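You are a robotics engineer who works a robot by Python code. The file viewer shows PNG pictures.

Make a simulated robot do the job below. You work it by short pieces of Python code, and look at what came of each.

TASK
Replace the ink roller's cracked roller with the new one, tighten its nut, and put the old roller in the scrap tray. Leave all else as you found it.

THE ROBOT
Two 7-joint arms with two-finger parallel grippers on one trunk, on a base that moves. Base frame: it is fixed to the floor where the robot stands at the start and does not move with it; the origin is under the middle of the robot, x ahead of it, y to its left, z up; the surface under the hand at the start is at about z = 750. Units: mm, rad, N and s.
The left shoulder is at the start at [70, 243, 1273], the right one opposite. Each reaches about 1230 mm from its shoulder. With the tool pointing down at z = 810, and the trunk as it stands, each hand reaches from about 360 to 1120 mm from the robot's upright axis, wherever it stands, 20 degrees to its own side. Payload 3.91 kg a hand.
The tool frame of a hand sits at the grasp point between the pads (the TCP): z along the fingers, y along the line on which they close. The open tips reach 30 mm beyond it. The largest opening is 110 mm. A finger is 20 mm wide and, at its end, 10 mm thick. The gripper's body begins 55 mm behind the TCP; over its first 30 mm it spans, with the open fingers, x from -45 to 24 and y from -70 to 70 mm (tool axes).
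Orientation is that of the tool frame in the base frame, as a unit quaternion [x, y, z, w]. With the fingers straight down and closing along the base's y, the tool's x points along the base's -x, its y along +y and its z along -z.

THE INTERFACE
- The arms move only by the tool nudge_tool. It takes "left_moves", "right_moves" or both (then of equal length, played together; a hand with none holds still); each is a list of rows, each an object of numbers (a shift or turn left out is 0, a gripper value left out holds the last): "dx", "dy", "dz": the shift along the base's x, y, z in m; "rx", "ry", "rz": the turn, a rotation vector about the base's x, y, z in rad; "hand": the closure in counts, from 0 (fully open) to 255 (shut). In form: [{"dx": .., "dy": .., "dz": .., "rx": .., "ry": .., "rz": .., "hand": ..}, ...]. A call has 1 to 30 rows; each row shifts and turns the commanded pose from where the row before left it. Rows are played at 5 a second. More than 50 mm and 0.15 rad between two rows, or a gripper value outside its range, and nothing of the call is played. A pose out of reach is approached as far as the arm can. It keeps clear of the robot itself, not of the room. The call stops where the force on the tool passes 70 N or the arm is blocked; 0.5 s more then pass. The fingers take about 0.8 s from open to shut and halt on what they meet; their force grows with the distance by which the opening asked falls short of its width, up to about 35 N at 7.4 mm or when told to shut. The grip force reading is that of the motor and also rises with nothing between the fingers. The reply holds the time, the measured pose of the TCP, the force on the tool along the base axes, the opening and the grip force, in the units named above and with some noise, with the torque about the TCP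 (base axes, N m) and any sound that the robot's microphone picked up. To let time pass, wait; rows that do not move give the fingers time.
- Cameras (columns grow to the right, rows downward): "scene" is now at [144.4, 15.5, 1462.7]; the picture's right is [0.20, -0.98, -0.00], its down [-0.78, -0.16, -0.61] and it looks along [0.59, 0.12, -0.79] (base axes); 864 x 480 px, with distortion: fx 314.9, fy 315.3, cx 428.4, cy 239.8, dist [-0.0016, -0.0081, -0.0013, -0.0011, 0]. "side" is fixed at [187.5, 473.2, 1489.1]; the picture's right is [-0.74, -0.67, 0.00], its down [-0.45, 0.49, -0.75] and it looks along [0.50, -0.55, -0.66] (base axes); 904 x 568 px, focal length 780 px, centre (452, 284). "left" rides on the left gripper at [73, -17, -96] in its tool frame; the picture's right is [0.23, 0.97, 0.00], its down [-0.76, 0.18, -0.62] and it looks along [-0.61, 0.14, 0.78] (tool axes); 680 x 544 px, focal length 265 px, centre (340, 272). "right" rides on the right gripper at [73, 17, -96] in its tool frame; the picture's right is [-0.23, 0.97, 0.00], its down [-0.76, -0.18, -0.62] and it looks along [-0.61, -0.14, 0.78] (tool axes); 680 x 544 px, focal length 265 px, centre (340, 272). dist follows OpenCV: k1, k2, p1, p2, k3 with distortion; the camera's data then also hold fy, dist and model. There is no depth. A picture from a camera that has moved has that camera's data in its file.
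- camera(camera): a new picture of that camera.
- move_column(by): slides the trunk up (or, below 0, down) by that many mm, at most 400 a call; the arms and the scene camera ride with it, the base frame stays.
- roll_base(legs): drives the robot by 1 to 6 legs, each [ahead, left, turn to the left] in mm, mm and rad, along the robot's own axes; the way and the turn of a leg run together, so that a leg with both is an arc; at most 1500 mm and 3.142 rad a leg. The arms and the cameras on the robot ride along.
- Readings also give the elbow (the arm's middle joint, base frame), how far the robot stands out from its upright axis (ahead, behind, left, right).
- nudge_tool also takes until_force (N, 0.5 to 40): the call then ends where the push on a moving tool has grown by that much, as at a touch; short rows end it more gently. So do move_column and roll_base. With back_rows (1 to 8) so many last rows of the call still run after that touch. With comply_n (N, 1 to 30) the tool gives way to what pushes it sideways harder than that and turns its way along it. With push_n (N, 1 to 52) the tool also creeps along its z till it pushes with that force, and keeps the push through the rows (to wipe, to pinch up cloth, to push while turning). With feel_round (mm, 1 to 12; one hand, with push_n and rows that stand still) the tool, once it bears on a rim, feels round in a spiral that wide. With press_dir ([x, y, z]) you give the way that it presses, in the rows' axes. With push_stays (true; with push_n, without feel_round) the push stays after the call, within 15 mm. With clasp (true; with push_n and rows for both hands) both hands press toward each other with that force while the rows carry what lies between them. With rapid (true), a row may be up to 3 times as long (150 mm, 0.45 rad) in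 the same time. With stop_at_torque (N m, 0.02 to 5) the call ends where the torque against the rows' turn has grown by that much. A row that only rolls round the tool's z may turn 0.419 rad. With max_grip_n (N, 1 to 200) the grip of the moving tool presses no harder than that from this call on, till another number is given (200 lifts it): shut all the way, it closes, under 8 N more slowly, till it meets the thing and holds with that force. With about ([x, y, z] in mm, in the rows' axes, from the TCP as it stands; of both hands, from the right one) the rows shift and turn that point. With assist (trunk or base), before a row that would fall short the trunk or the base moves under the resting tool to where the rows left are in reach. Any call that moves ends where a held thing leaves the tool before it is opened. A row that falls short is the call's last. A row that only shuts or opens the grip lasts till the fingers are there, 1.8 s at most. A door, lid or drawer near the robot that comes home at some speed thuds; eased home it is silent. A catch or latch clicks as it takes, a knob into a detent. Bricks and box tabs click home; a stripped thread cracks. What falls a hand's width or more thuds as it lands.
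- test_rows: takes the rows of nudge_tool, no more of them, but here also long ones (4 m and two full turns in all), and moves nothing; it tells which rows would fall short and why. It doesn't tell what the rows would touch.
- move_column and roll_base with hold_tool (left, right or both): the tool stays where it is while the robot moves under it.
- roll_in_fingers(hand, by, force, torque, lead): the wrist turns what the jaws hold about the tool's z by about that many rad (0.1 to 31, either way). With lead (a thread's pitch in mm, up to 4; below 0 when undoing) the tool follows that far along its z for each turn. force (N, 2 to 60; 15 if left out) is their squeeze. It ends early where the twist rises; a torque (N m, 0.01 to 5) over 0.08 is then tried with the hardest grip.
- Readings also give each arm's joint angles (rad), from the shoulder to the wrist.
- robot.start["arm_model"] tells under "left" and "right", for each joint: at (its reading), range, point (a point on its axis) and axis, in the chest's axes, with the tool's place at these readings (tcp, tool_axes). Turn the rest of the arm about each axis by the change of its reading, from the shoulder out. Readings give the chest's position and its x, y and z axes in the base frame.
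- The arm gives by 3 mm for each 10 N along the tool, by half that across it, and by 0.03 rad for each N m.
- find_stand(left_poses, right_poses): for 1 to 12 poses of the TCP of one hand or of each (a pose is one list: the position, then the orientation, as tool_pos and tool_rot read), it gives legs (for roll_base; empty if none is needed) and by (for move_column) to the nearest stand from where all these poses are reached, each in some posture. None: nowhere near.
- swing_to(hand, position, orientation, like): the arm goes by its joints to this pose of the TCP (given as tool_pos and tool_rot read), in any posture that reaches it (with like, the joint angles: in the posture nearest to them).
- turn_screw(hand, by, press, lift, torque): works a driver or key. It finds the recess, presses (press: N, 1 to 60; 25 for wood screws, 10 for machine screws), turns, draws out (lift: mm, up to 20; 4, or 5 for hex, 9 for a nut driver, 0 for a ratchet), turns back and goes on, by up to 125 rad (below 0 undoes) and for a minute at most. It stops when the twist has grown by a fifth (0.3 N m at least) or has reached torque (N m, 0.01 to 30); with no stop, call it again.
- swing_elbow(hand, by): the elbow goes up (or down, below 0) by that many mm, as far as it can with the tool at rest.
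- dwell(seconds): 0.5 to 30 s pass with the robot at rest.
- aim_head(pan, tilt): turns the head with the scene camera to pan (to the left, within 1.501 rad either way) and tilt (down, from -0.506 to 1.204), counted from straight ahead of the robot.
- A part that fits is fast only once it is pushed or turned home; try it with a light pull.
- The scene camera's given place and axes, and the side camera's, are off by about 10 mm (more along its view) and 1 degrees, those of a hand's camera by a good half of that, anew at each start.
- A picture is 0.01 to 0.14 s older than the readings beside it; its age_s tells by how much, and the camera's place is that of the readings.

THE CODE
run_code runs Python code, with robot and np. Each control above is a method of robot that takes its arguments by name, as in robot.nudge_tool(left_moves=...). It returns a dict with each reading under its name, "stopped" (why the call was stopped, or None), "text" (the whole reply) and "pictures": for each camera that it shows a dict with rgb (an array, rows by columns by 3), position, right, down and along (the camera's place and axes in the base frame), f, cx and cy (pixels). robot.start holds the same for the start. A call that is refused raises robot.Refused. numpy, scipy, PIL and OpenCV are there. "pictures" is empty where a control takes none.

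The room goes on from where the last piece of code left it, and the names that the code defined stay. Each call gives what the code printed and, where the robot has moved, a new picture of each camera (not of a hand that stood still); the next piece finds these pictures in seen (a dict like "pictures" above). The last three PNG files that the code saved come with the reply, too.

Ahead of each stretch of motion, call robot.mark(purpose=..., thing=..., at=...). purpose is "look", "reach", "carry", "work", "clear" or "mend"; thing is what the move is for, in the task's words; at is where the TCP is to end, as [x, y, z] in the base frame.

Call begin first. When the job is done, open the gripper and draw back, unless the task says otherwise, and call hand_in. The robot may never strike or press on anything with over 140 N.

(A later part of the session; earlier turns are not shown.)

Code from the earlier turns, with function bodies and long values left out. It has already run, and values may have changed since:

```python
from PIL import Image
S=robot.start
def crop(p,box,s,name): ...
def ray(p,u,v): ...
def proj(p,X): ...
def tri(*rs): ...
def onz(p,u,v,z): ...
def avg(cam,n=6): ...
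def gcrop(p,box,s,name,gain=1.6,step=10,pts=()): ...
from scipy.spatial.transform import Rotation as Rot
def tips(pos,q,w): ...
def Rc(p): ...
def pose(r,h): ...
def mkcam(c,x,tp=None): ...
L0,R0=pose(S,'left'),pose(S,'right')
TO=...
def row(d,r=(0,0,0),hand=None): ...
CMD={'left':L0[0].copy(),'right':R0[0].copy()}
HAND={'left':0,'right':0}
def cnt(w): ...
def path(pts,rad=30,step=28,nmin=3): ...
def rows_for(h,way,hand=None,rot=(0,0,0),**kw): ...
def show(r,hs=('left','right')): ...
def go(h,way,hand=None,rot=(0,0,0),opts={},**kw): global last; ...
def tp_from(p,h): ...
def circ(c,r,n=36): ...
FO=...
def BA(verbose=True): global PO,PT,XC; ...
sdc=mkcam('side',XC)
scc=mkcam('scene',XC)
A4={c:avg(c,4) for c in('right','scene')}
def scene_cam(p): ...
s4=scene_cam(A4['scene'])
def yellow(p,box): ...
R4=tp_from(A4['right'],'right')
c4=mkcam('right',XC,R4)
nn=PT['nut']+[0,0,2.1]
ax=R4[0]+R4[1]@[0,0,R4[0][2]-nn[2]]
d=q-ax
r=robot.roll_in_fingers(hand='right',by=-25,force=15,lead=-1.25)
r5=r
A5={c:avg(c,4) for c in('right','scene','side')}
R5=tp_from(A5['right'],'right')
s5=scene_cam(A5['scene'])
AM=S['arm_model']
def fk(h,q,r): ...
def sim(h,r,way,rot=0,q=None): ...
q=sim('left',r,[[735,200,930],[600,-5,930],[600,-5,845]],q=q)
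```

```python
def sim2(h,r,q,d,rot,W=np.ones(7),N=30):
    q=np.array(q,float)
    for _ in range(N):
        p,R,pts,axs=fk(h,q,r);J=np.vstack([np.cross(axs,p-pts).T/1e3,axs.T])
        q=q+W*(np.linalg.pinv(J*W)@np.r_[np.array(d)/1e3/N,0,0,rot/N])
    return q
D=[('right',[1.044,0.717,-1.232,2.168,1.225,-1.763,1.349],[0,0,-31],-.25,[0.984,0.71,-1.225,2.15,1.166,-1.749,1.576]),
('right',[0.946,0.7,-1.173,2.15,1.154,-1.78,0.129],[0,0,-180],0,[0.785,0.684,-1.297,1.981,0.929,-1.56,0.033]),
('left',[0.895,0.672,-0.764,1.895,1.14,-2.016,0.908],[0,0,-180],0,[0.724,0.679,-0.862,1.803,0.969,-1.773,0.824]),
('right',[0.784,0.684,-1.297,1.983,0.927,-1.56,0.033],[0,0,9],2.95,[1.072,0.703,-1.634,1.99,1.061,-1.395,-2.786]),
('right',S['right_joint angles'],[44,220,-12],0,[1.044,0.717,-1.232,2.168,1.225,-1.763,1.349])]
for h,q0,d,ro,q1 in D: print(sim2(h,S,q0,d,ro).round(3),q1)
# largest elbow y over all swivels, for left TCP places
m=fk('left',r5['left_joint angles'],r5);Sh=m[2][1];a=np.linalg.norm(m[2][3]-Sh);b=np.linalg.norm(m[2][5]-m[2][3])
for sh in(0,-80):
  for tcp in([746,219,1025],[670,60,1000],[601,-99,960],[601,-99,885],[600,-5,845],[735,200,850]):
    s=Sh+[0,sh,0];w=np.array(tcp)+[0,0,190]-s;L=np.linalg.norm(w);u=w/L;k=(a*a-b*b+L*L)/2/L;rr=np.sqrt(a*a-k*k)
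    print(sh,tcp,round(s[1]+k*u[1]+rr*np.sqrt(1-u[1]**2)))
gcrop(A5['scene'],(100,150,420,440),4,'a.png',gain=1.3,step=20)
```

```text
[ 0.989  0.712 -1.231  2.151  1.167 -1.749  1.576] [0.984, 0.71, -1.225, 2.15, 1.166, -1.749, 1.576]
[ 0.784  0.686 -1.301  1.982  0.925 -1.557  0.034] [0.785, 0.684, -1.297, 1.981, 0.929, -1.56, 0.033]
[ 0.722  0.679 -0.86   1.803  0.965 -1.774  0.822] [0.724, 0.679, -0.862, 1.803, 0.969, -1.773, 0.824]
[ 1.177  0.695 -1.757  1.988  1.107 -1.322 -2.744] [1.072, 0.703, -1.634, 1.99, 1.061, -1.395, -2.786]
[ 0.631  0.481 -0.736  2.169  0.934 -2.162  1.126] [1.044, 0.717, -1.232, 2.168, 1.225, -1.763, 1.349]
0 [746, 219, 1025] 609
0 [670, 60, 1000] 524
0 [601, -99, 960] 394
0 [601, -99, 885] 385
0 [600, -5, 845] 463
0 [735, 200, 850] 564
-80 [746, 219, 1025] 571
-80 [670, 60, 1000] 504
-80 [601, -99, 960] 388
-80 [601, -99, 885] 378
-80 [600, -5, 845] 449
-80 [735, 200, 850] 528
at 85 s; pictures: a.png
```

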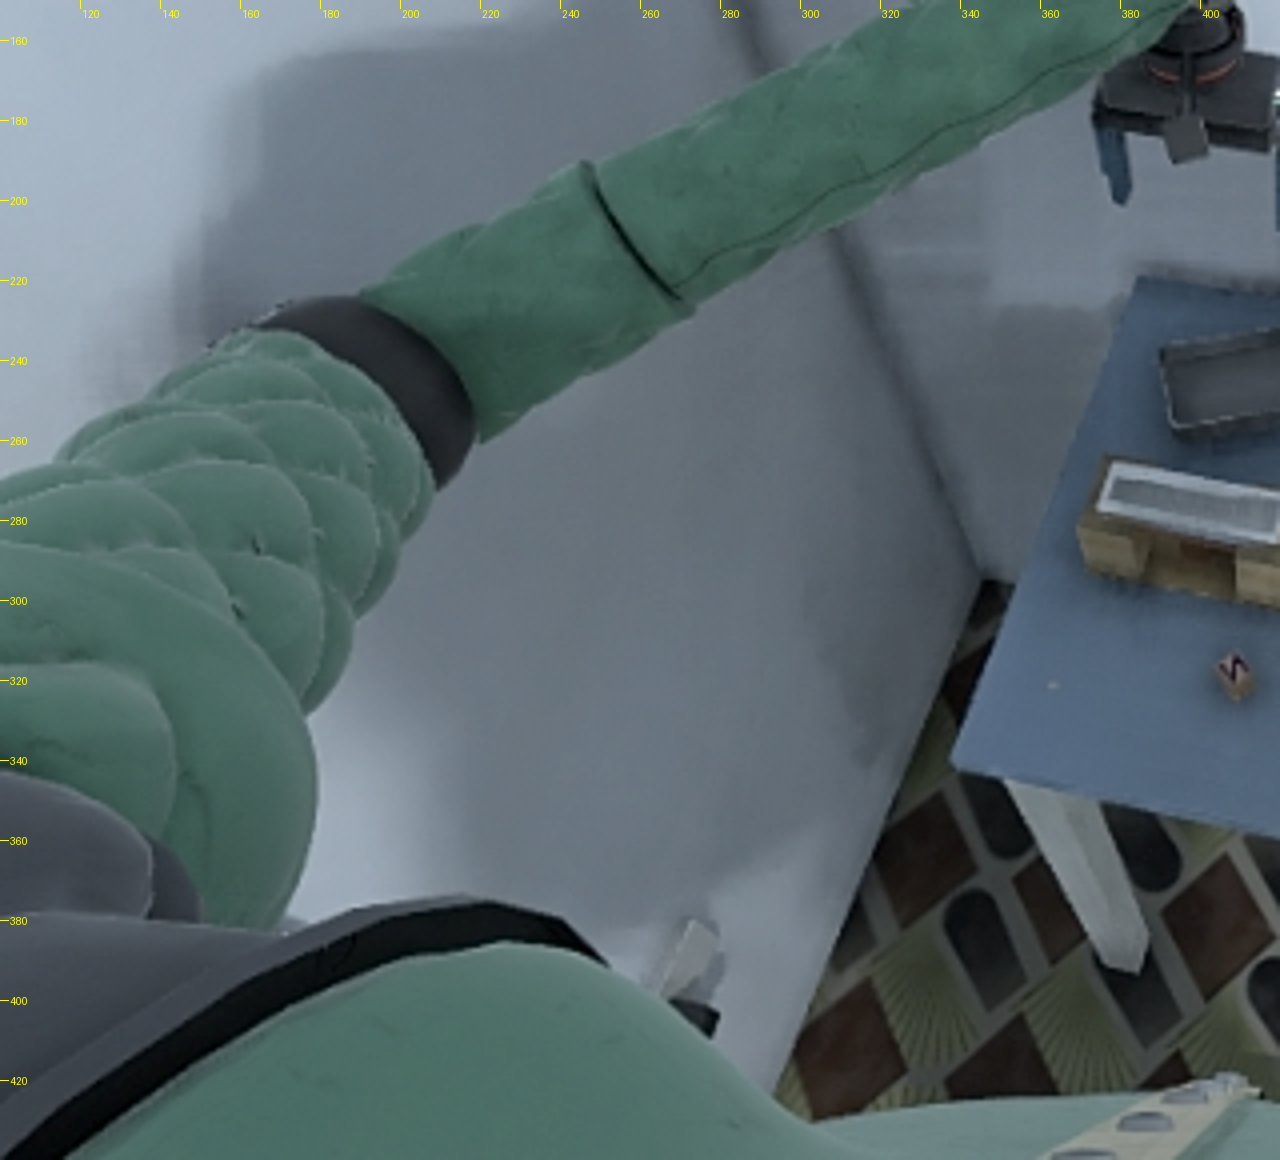

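```python
CMD['right']=np.array([600.1,-98.6,936.5]);NUTOFF=CMD['right'].copy()
PARK=np.array([580,-320,985.])
robot.mark(purpose='carry',thing='nut',at=PARK.tolist())
rows=rows_for('right',[NUTOFF+[0,0,45],PARK],rad=30,step=18)
nr=len(rows);t=np.clip((np.arange(nr+1)-2)/(nr-2),0,1);w=np.diff(3*t*t-2*t**3)
for o,k in zip(rows,w): o['rz']=float(-1.2*k)
print(nr,max(abs(o['rz']) for o in rows))
r=robot.nudge_tool(right_moves=rows);show(r,('right',));CMD['right']=PARK.copy()
if not r['stopped'] and r['right_gripper_width']>24:
    CMD['left']=np.array([746.3,219.0,1024.8])
    robot.mark(purpose='reach',thing='cracked roller',at=[601.0,-99.0,885.0])
    r=go('left',[[608,-84,990],[600.7,-98.7,950]],hand=cnt(60),rad=40,step=26)
    print(r['left_elbow'],[l for l in r['text'].split('\n') if 'leant' in l])
```

```text
15 0.13818843878015488
t 89.2 stopped None
right [580.1, -318.7, 986.1] [0.995, -0.101, -0.009, -0.004] F [0.3, -0.5, -0.7] T [0.0, -0.01, -0.03] w 27.1 g 33.5 [0.963, 1.126, -1.436, 2.115, 1.141, -1.351, -1.922]
t 93.3 stopped None
left [600.8, -97.3, 952.6] [-0.001, 1.0, 0.001, -0.001] F [-0.5, -0.4, 0.0] T [0.0, 0.01, -0.02] w 59.9 g 0.0 [0.726, 0.305, -1.21, 1.836, 0.792, -1.782, 1.293]
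[427.4, 373.4, 1065.7] []
at 93 s; pictures: scene, right, left, side
```

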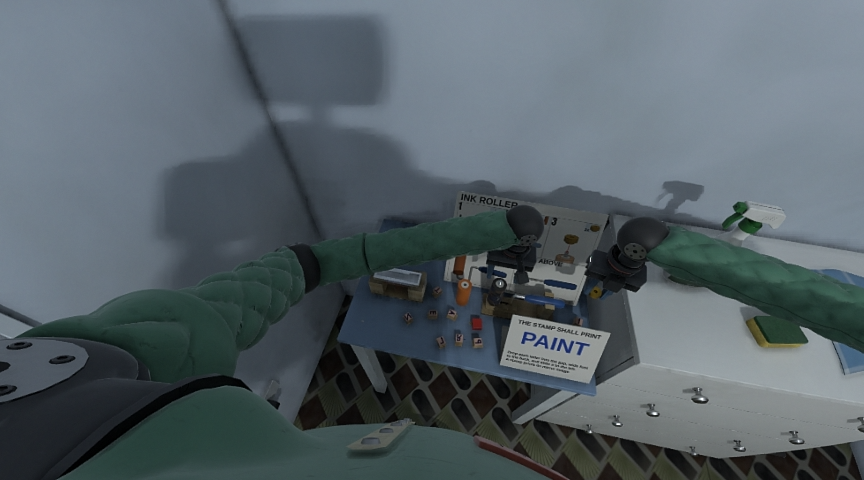

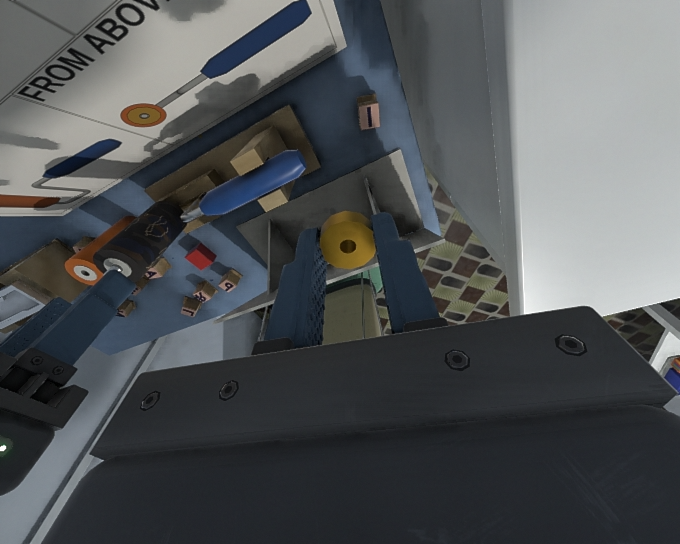

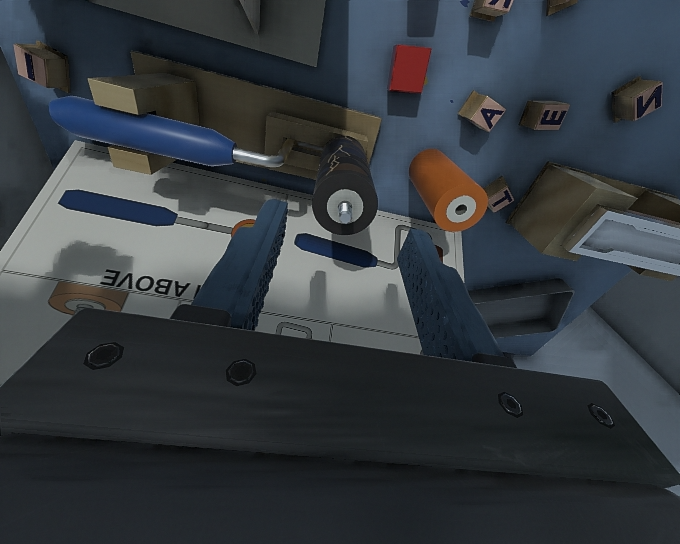

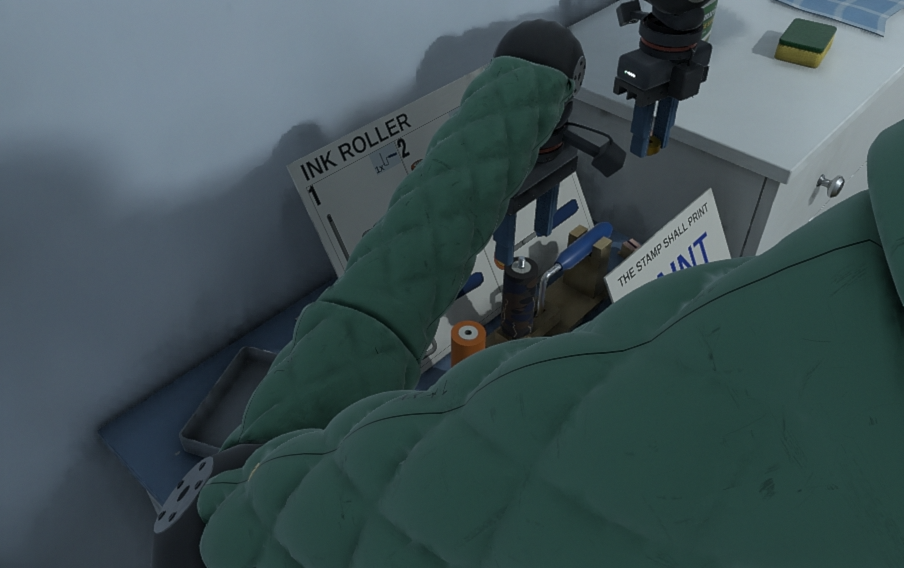

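```python
r6=r
A6={c:avg(c,5) for c in('left','right','side')}
L1=tp_from(A6['left'],'left');R6=tp_from(A6['right'],'right');print(L1)
cl=mkcam('left',XC,L1);cr=mkcam('right',XC,R6)
TT=tips(L1[0],Rot.from_matrix(L1[1]).as_quat(),61.6)
gcrop(A6['left'],(260,30,500,280),5.5,'a.png',gain=1.5,pts=[proj(cl,t) for t in TT+list(PT.values())])
gcrop(A6['left'],(0,20,160,160),6,'b.png',gain=1.5,pts=[proj(cl,t) for t in TT+list(PT.values())])
gcrop(A6['side'],(480,200,580,300),9,'c.png',gain=1.6,pts=[proj(sdc,t) for t in TT+list(PT.values())])
```

```text
(array([598.8415, -97.5377, 951.9001]), array([[-1.    , -0.002 , -0.0023],
       [-0.002 ,  1.    ,  0.0032],
       [ 0.0023,  0.0032, -1.    ]]))
at 93 s; pictures: a.png, b.png, c.png
```

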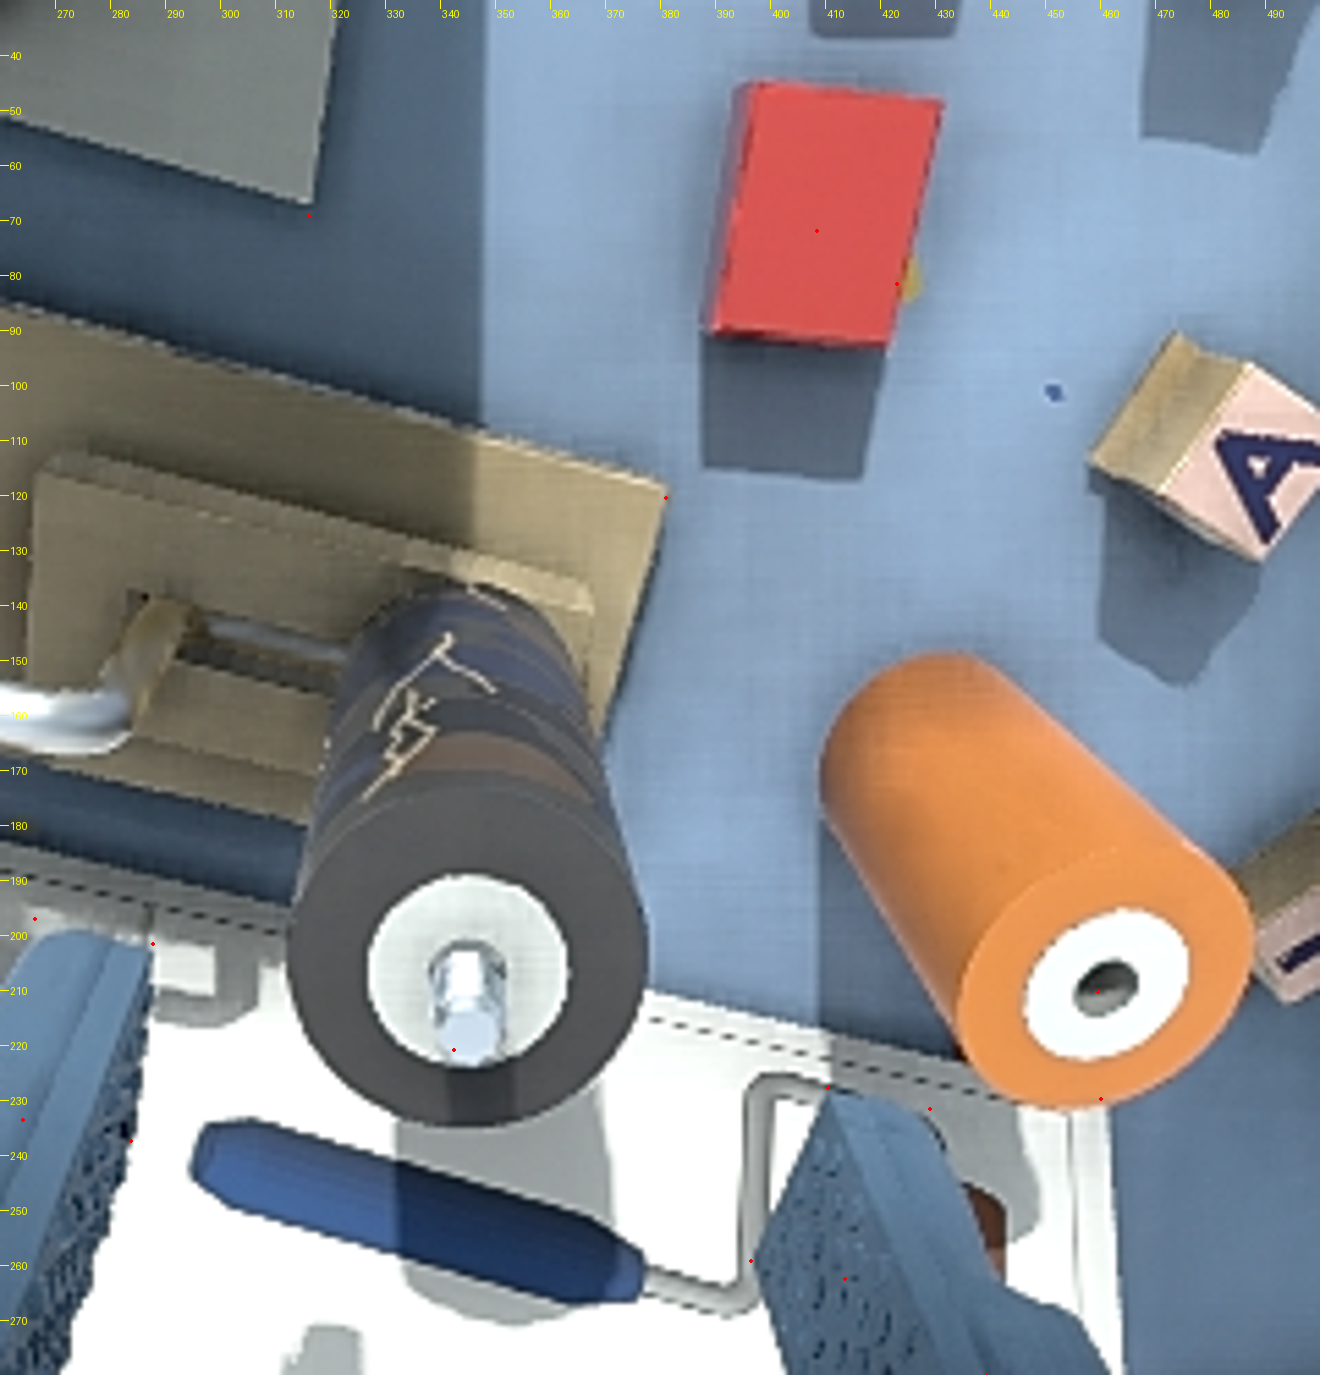

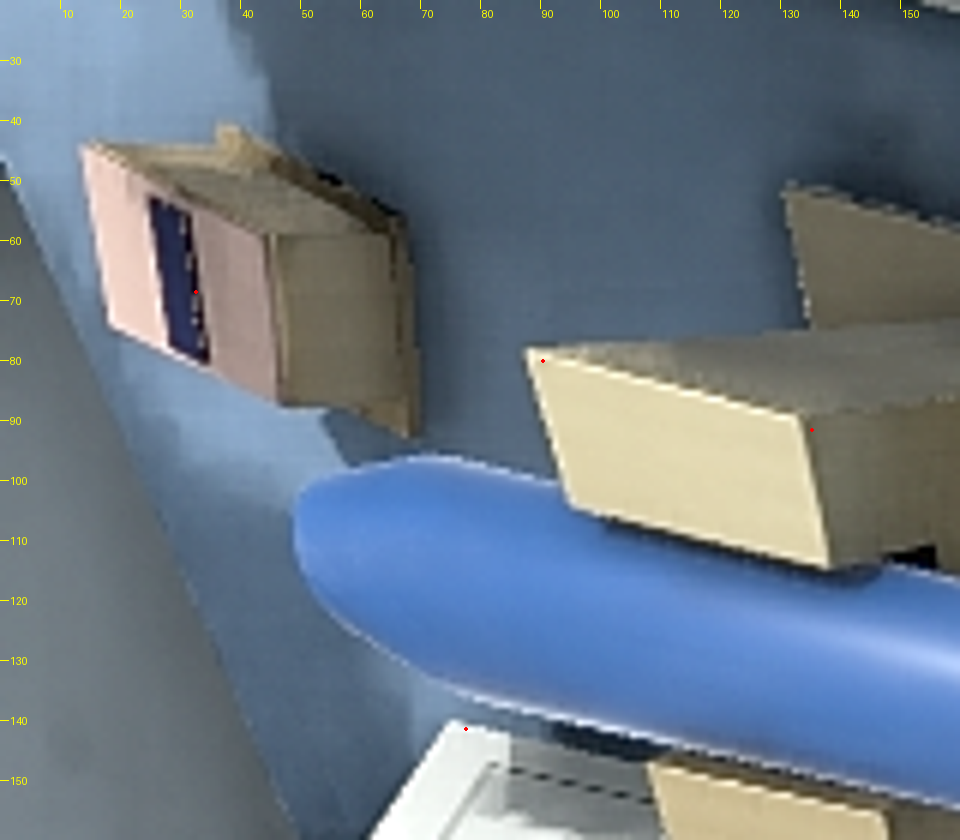

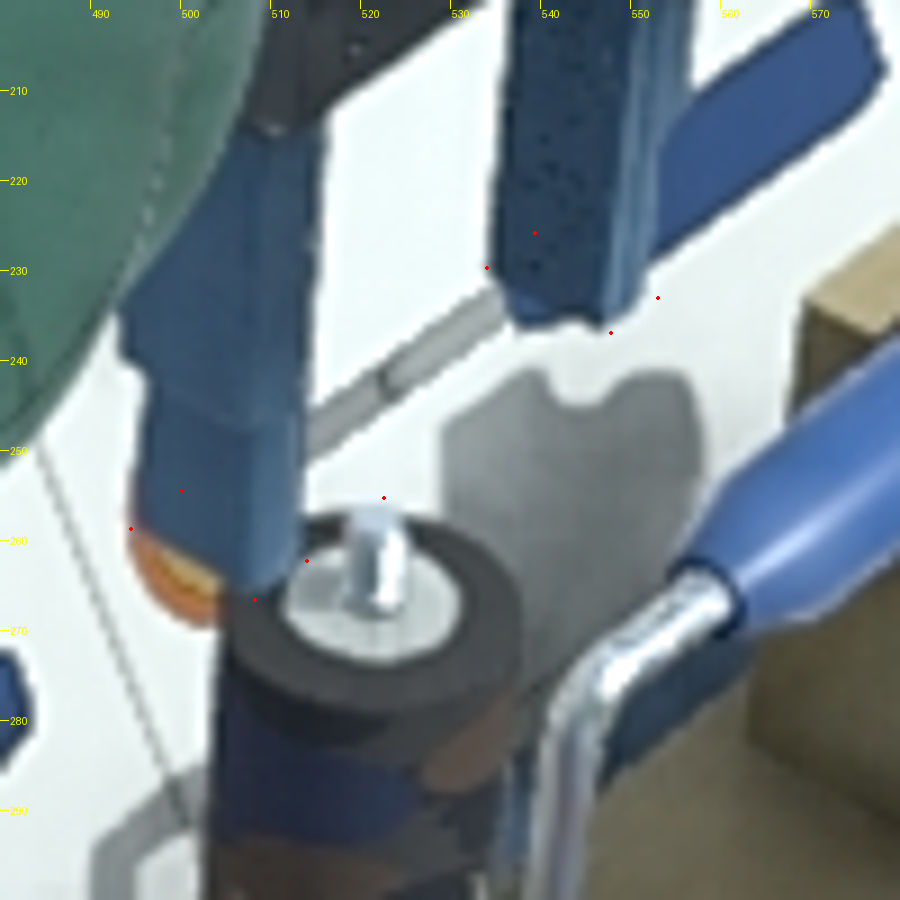

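```python
FO+=[('left',L1,L1,10,-30,(287.8,202.6)),('left',L1,L1,-10,-30,(283.7,237)),('left',L1,L1,10,30,(410.7,228.5)),('left',L1,L1,-10,30,(397.3,258.5)),('side',None,L1,10,-30,(546.7,236.7)),('side',None,L1,-10,-30,(534.3,230))]
for k,uv in dict(new=(461,209.5),red=(409.7,70.3),post1=(133.3,89),post2=(87.7,78),restc=(381.2,118.3),I=(29.7,67),bBL=(461.6,228.3),sfoot=(317,66.8),bBR=(75.5,140)).items():
    if k!='bBL': TO[k].append(('left',L1,uv))
TO['old']=[('left',L1,(345,206.5)),('side',None,(521.5,266.9))]
TO['tip']=[('left',L1,(345.3,218.7)),('side',None,(521.7,257.9))]
BA()
p=PO[id(L1)];print(p)
for k in('old','tip','new'): print(k,PT[k]-p[0])
sdc=mkcam('side',XC);scc=mkcam('scene',XC);l0=mkcam('left',XC,PO[id(L0)])
tr=[tri(ray(l0,*a),ray(sdc,*b)) for a,b in[((251,123.5),(306,362.5)),((379,95.5),(247,455.5)),((385,174),(181,436)),((277,194.5),(245,347))]]
print(tr);TRAY=np.mean([t[0] for t in tr],0);print(TRAY)
print('stamp',tri(ray(sdc,370,401),ray(scc,421.5,236.5)),tri(ray(sdc,263,482),ray(scc,369.7,228)))
```

```text
rms 0.62 max 2.2 [29.91  0.96  0.87]
side [ 5.9 -7.2 -3.6] [0.005  0.0084 0.0071]
scene [-8.5  1.3 11.8] [-0.0122  0.0002  0.0072]
left [-6.6 -2.4  6.2] [ 0.0017 -0.0012  0.0043]
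right [ 0.5 -3.   1.6] [-0.0026 -0.0057  0.0085]
[[ 0.1602 -0.5248  0.7176  0.0002 -0.001  -0.0002]
 [-0.0821  0.1358 -0.0926 -0.0007  0.0006 -0.0016]
 [-1.2683  0.2747  0.3717  0.001   0.0003  0.0004]
 [ 0.3438  0.3624 -0.4078  0.0003 -0.0001 -0.0003]
 [ 0.6302 -0.1872 -0.6539  0.0009 -0.0008 -0.    ]]
nut [600.7 -98.7 905.7] [0.8 0.6 1.2] [0.1, 0.2, 0.1, 0.1]
new [599.9  -4.7 849.4] [0.7 0.6 1.1] [0.0, 0.1, 0.0, 0.1, 0.1]
red [526.4 -59.3 767.7] [0.9 0.6 1.3] [0.3, 0.1, 0.7, 0.3, 0.4]
post1 [ 574.4 -233.6  846.8] [0.7 0.7 1.1] [0.3, 0.8, 0.1, 0.3, 0.3]
post2 [ 574.4 -258.   846.9] [0.7 0.7 1.1] [1.0, 0.3, 0.2, 0.1, 0.3, 0.2]
signTR [ 510.6 -373.6  902.5] [0.9 1.1 1.6] [0.6, 0.5, 0.1]
restc [565.7 -68.8 758.8] [0.9 0.7 1.3] [0.0, 0.3, 0.6, 0.6, 0.2, 0.6]
I [ 592.1 -352.8  775. ] [1.  1.1 1.4] [0.4, 0.6, 0.1, 0.4, 0.3]
spot [739.   77.3 751.1] [1.6 1.2 2.2] [0.1, 0.1, 0.1]
foot [846.4  62.1 754.1] [3.  2.1 3.9] [0.3, 0.3]
bTL [ 806.2   62.5 1014.5] [1.9 1.2 1.7] [0.1, 0.2]
bTR [ 801.6 -357.7 1012.8] [2.2 2.3 2.1] [0.1, 0.2]
bBL [656.1  63.6 755.4] [1.1 0.8 1.4] [0.3, 0.8, 0.3, 0.3]
bBR [ 651.1 -354.8  755. ] [1.2 1.2 1.7] [0.0, 0.1, 0.0]
sfoot [ 542.1 -134.5  753. ] [0.9 0.7 1.3] [0.0, 0.4, 0.7, 0.3, 0.6]
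ysp [529.4 -40.8 751.7] [0.9 0.7 1.4] [0.2, 0.4, 0.1]
old [600.1 -97.6 888.9] [0.7 0.6 1.1] [0.1, 0.1]
tip [601.1 -97.5 902.5] [0.7 0.6 1.1] [0.1, 0.2]
(array([599.4717, -97.7249, 951.2462]), array([[-1.    , -0.002 , -0.0014],
       [-0.002 ,  1.    ,  0.0041],
       [ 0.0014,  0.0041, -1.    ]]))
old [  0.6492   0.0844 -62.314 ]
tip [  1.6756   0.2718 -48.6976]
new [   0.3924   93.0069 -101.8512]
[(array([754.9, 115.3, 779.7]), [0.0, 0.0]), (array([697.8, 245.8, 778.3]), [0.9, 0.9]), (array([774.9, 279.1, 776.3]), [0.9, 0.9]), (array([831.8, 149.5, 778.1]), [0.2, 0.2])]
[764.85  197.425 778.1  ]
stamp (array([619.7, 130.7, 833.6]), [0.7, 0.7]) (array([621. , 270.2, 832.3]), [0.8, 0.8])
at 93 s; pictures: none, as the robot has not moved
```

```python
tg=CMD['left']+[0.7,-0.1,-66]
rows=rows_for('left',[tg],hand=cnt(54),step=14)+[row([0,0,0],hand=255)]
r=robot.nudge_tool(left_moves=rows,max_grip_n=20);CMD['left']=tg;HAND['left']=255;show(r,('left',))
A7={c:avg(c,5) for c in('left','right','side')}
L2=tp_from(A7['left'],'left');print(L2,CMD)
gcrop(A7['left'],(260,130,440,330),5.5,'a.png',gain=1.5,pts=[proj(mkcam('left',XC,L2),L2[0]+L2[1]@[0,0,z]) for z in(-17,-3.5)])
```

```text
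t 95.8 stopped None
left [600.2, -98.1, 885.8] [0.0, 1.0, 0.001, -0.002] F [0.0, 0.5, -0.2] T [-0.01, 0.02, -0.01] w 39.7 g 17.7 [0.684, 0.305, -1.248, 1.751, 0.742, -1.681, 1.255]
(array([600.6597, -98.1423, 885.725 ]), array([[-1.    , -0.0014, -0.0043],
       [-0.0014,  1.    ,  0.0015],
       [ 0.0043,  0.0015, -1.    ]])) {'left': array([601.4, -98.8, 884. ]), 'right': array([ 580., -320.,  985.])}
at 96 s; pictures: scene, left, side, a.png
```

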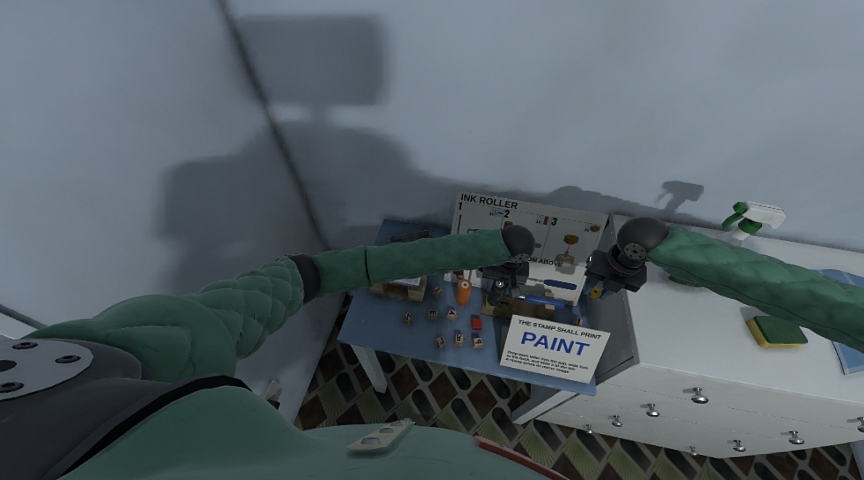

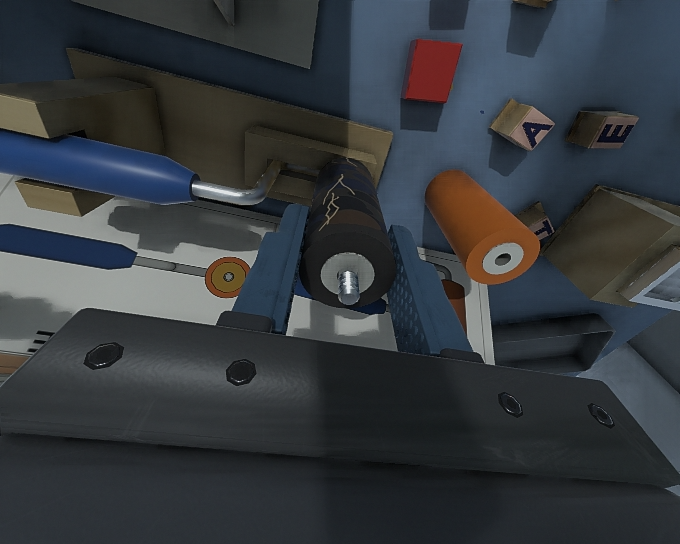

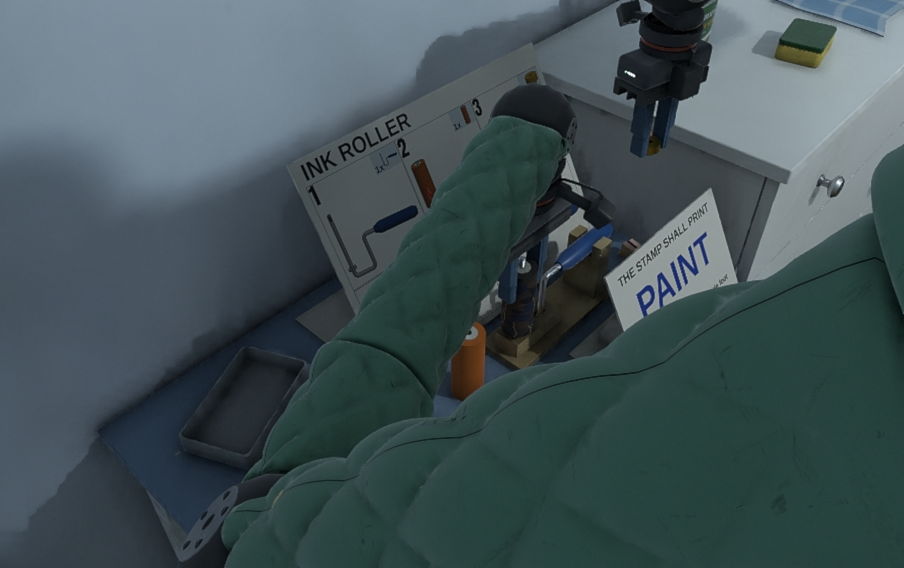

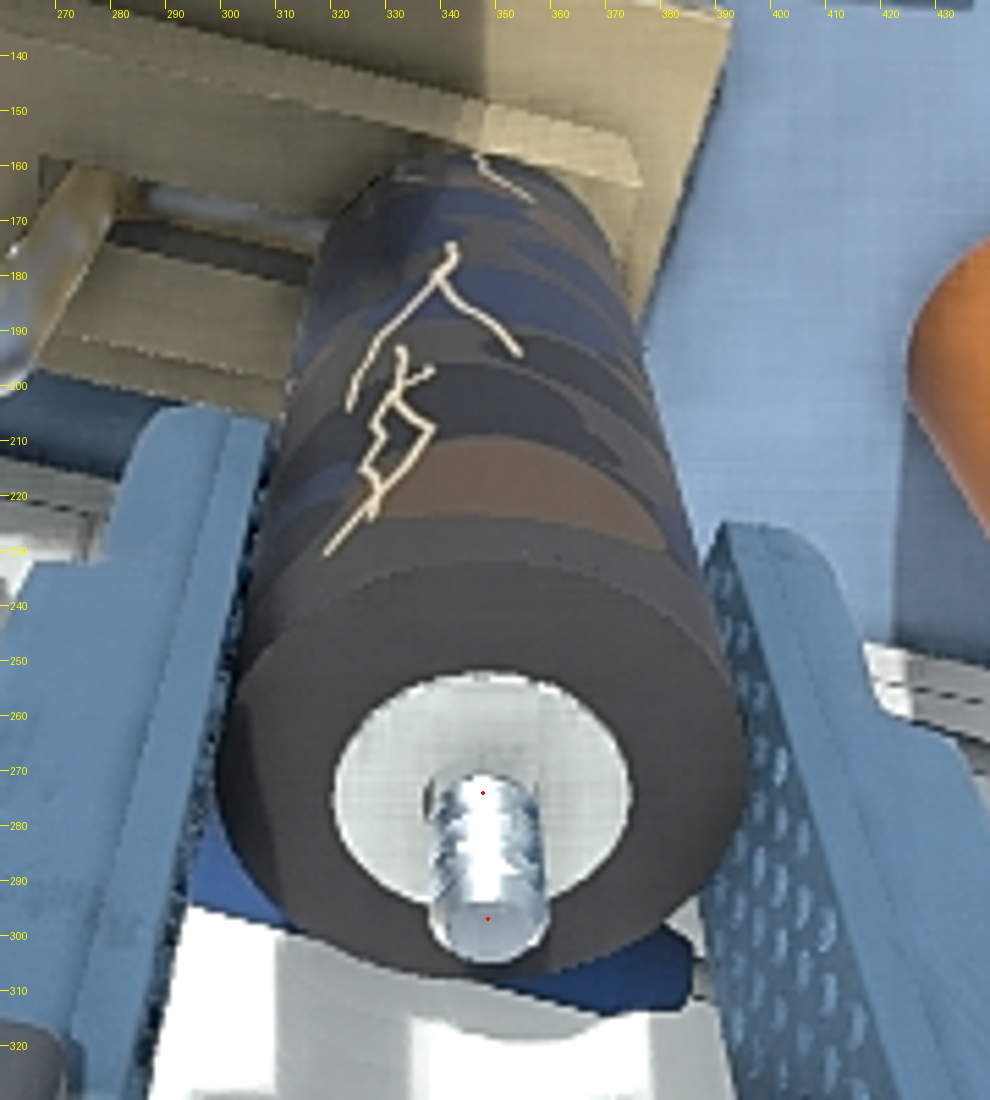

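```python
GRIP_OLD=CMD['left'].copy()
robot.mark(purpose='carry',thing='cracked roller',at=[762.0,200.0,850.0])
r=go('left',[GRIP_OLD+[0,0,18]],step=5)
B={c:avg(c,2) for c in('right','side')}
im=np.hstack([A7['side']['rgb'][200:380,480:630],B['side']['rgb'][200:380,480:630]]);Image.fromarray(np.clip(im*2.,0,255).astype('uint8')).resize((300*4,720),Image.BICUBIC).save('a.png')
```

```text
t 97.0 stopped None
left [601.2, -96.6, 904.4] [-0.001, 1.0, 0.001, -0.003] F [0.6, 0.2, -1.7] T [-0.01, 0.09, 0.0] w 39.7 g 18.0 [0.695, 0.305, -1.234, 1.773, 0.756, -1.709, 1.262]
at 97 s; pictures: scene, left, side, a.png
```

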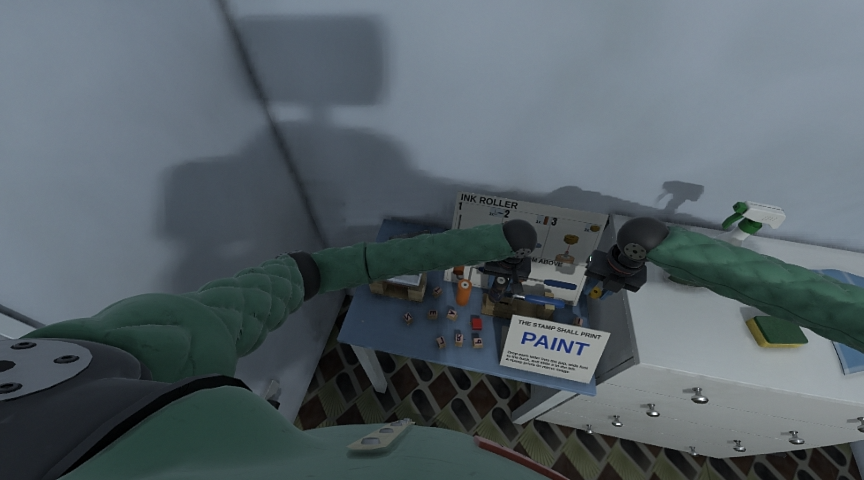

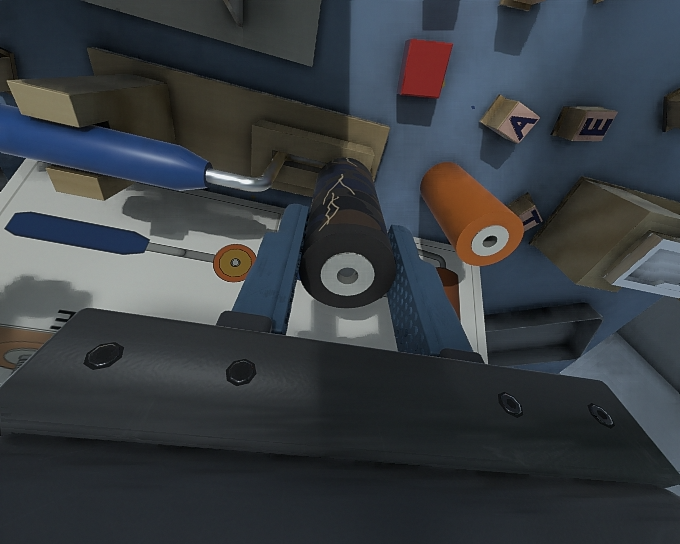

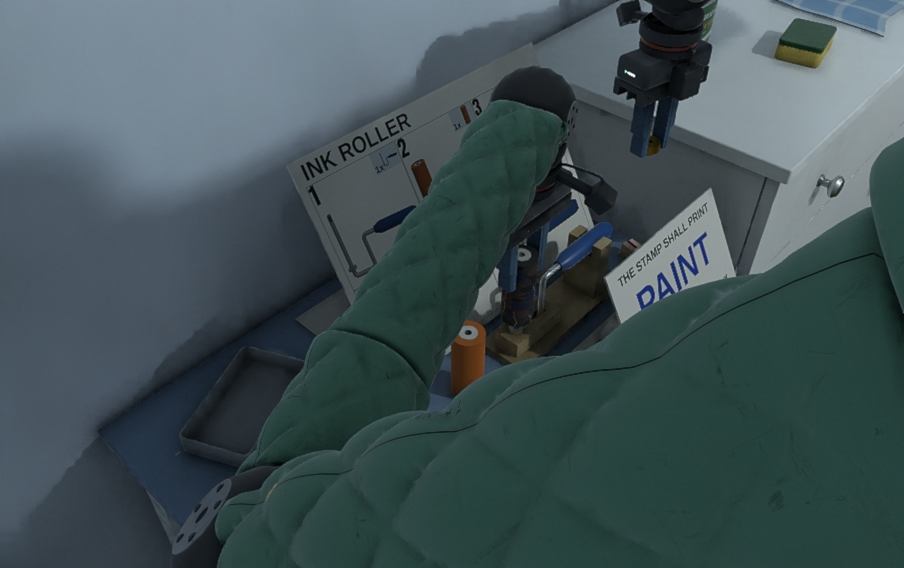

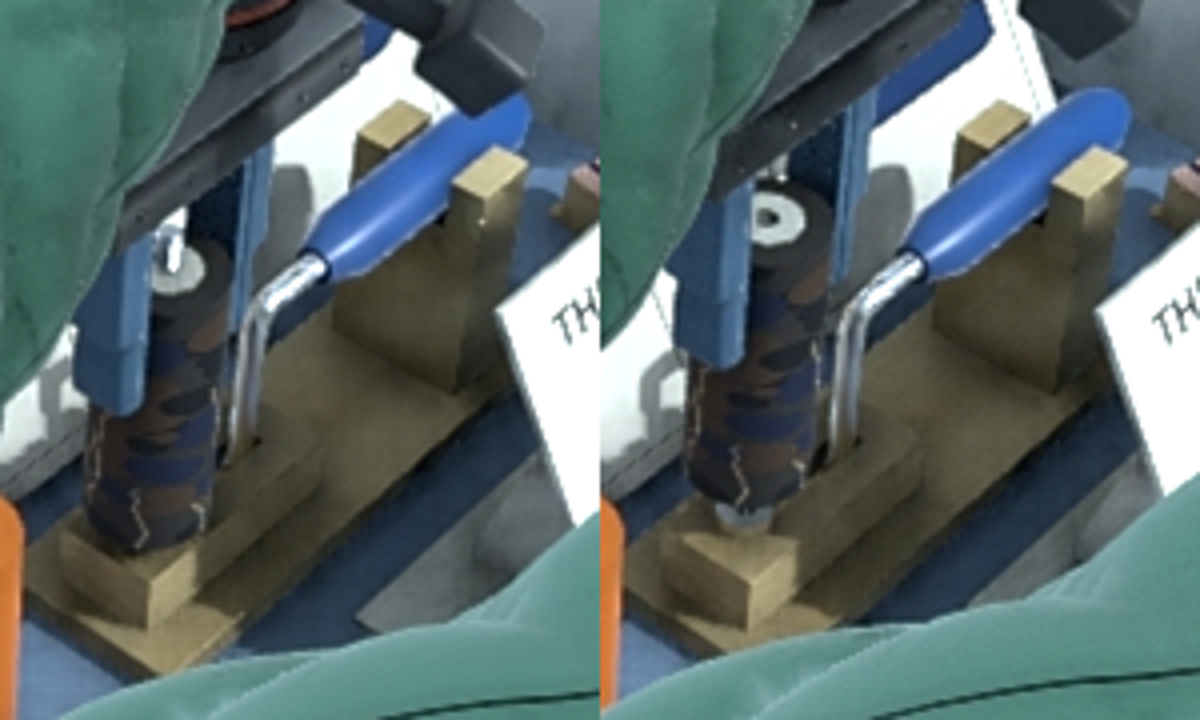

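```python
def sample(pts,rad,steps):
    q=path(pts,rad=rad,step=1);s=np.r_[0,np.cumsum(np.linalg.norm(np.diff(q,axis=0),axis=1))]
    u=np.r_[0,np.cumsum(steps)];u=u/u[-1]*s[-1];print('len',s[-1].round(),'steps',sum(steps))
    return np.array([np.interp(u,s,q[:,k]) for k in range(3)]).T
tg=np.array([762,202,858.])
q=sample([CMD['left'],GRIP_OLD+[0,0,150],[655,110,1015],[762,202,960],tg],[28,70,50],[5,11,15,16,16,16,16,16,18,24,32,38,42,42,42,42,40,36,32,28,24,19,14,9,4])
r=robot.nudge_tool(left_moves=[row(d) for d in np.diff(q,axis=0)]);CMD['left']=tg;show(r,('left',));print(r['left_elbow'],[l for l in r['text'].split('\n') if 'leant' in l])
```

```text
len 574.0 steps 597
t 102.4 stopped None
left [762.5, 201.7, 862.3] [-0.001, 1.0, 0.001, -0.002] F [0.2, 0.7, -0.7] T [0.05, -0.01, 0.0] w 39.7 g 17.4 [0.829, 0.668, -1.246, 1.567, 1.0, -1.403, 0.853]
[407.8, 551.3, 1157.9] []
at 102 s; pictures: scene, left, side
```

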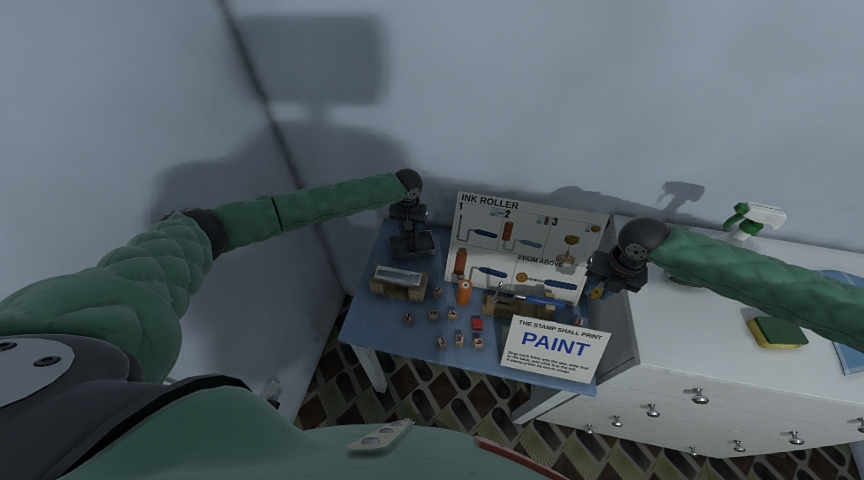

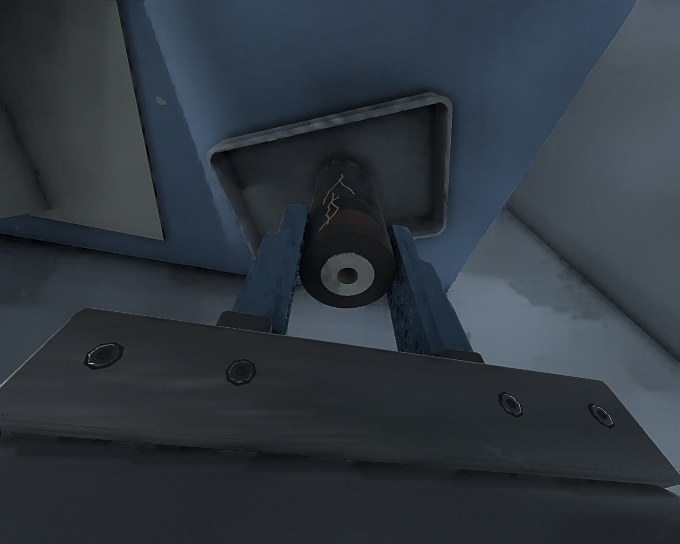

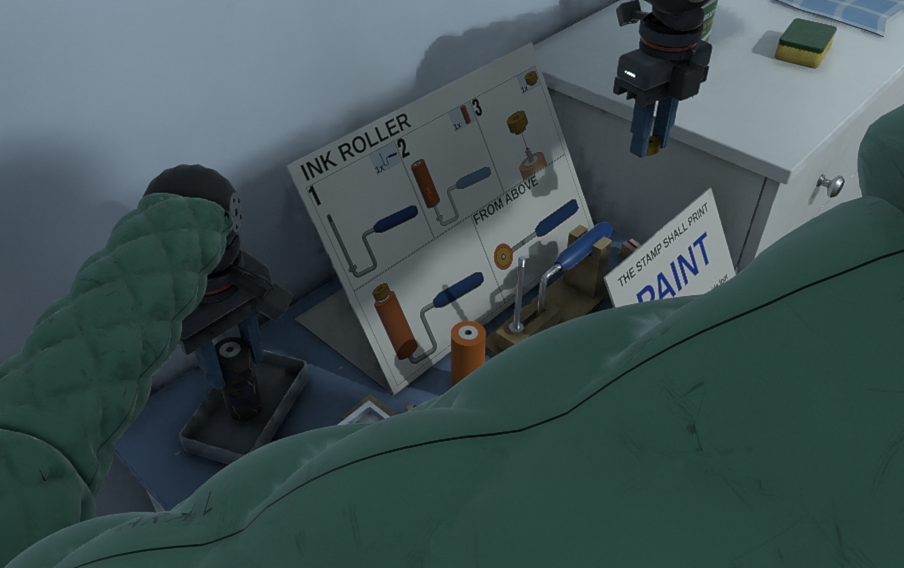

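```python
A8={c:avg(c,5) for c in('left','right','side')}
r=robot.nudge_tool(left_moves=[row([0,0,-z]) for z in(3,2.5,1.5,1,1,1,1,1,1,1,1,1)],until_force=2.5);show(r,('left',))
print(r['text'].split('\n')[-3:])
if r['stopped']:
    CMD['left']=np.array(r['left_tool_pos'],float)
    robot.mark(purpose='clear',thing='cracked roller',at=(CMD['left']+[0,0,50]).tolist())
    r=robot.nudge_tool(left_moves=[row([0,0,0],hand=cnt(60))]);HAND['left']=cnt(60);show(r,('left',))
    robot.mark(purpose='reach',thing='new roller',at=[600.0,-5.0,846.0])
    r=go('left',[CMD['left']+[0,0,70],[640,115,922],[600,-5,920],[600,-5,895]],rad=[28,60,25],step=20)
```

```text
t 104.9 stopped stopped in row 10 (left hand): the force on the tool changed by as much as was asked; the commanded pose now lies on the row's line, as far along as the tool got
left [761.9, 202.8, 849.6] [-0.001, 1.0, 0.001, -0.002] F [-0.3, -1.1, -1.1] T [-0.03, -0.01, -0.01] w 39.7 g 17.7 [0.819, 0.661, -1.248, 1.55, 0.991, -1.389, 0.846]
['head pan, tilt: [0.201, 0.911]', 'stops so far: 1', "stopped in row 10 (left hand): the force on the tool changed by as much as was asked; the commanded pose now lies on the row's line, as far along as the tool got"]
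t 105.4 stopped None
left [761.7, 202.7, 849.4] [-0.001, 1.0, 0.002, -0.003] F [-0.8, 0.6, -0.2] T [0.01, 0.04, -0.01] w 59.8 g 0.0 [0.819, 0.661, -1.248, 1.548, 0.991, -1.391, 0.845]
left_mean force: [-0.1, 0.3, 0.15]
right_mean force: [-0.25, 0.01, -0.51]
t 109.3 stopped None
left [599.0, -5.5, 894.4] [-0.001, 1.0, 0.002, -0.003] F [0.6, -0.6, -0.3] T [0.0, 0.03, 0.0] w 59.8 g 0.1 [0.759, 0.492, -1.325, 1.862, 0.846, -1.597, 1.272]
at 109 s; pictures: scene, left, side
```

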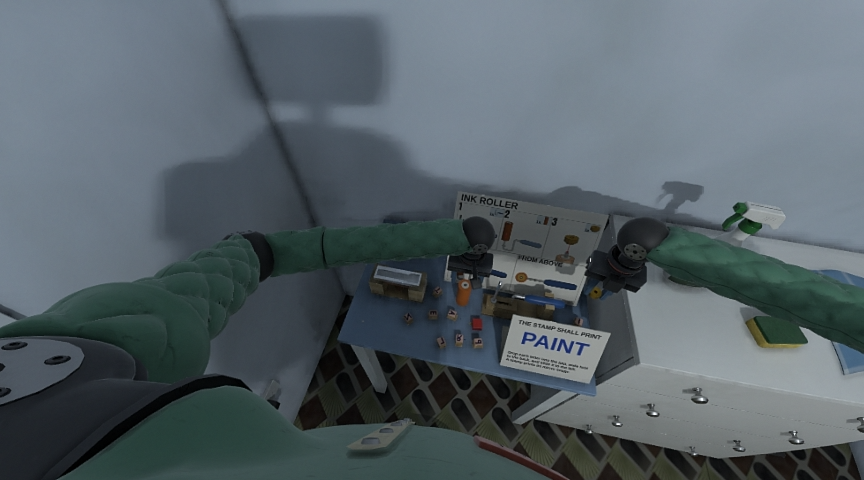

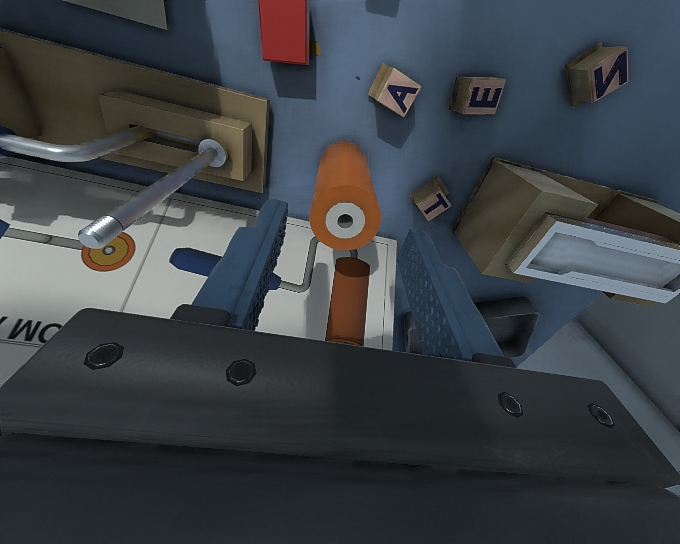

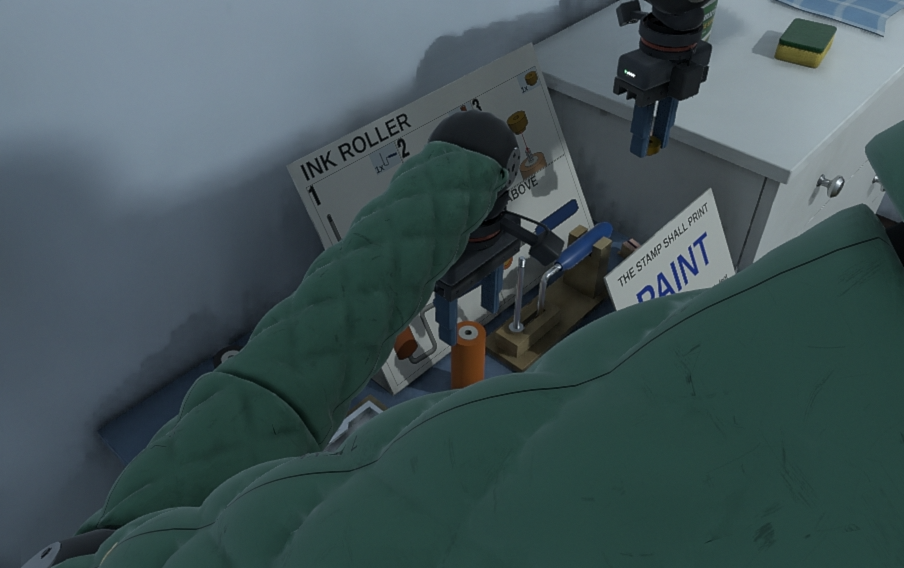

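```python
A9={c:avg(c,5) for c in('left','right','side')}
L3=tp_from(A9['left'],'left');print(L3)
cl=mkcam('left',XC,L3);R9=tp_from(A9['right'],'right');cr=mkcam('right',XC,R9)
gcrop(A9['left'],(70,10,410,270),4.4,'a.png',gain=1.3,pts=[proj(cl,t) for t in list(PT.values())],step=20)
gcrop(A9['right'],(60,170,240,320),7,'b.png',gain=1.4,pts=[proj(cr,t) for t in list(PT.values())])
gcrop(A9['side'],(490,240,560,345),10,'c.png',gain=1.3,pts=[proj(sdc,t) for t in list(PT.values())])
```

```text
(array([598.9332,  -5.2545, 895.2431]), array([[-1.    , -0.0001, -0.0059],
       [-0.0001,  1.    ,  0.0035],
       [ 0.0059,  0.0035, -1.    ]]))
at 109 s; pictures: a.png, b.png, c.png
```

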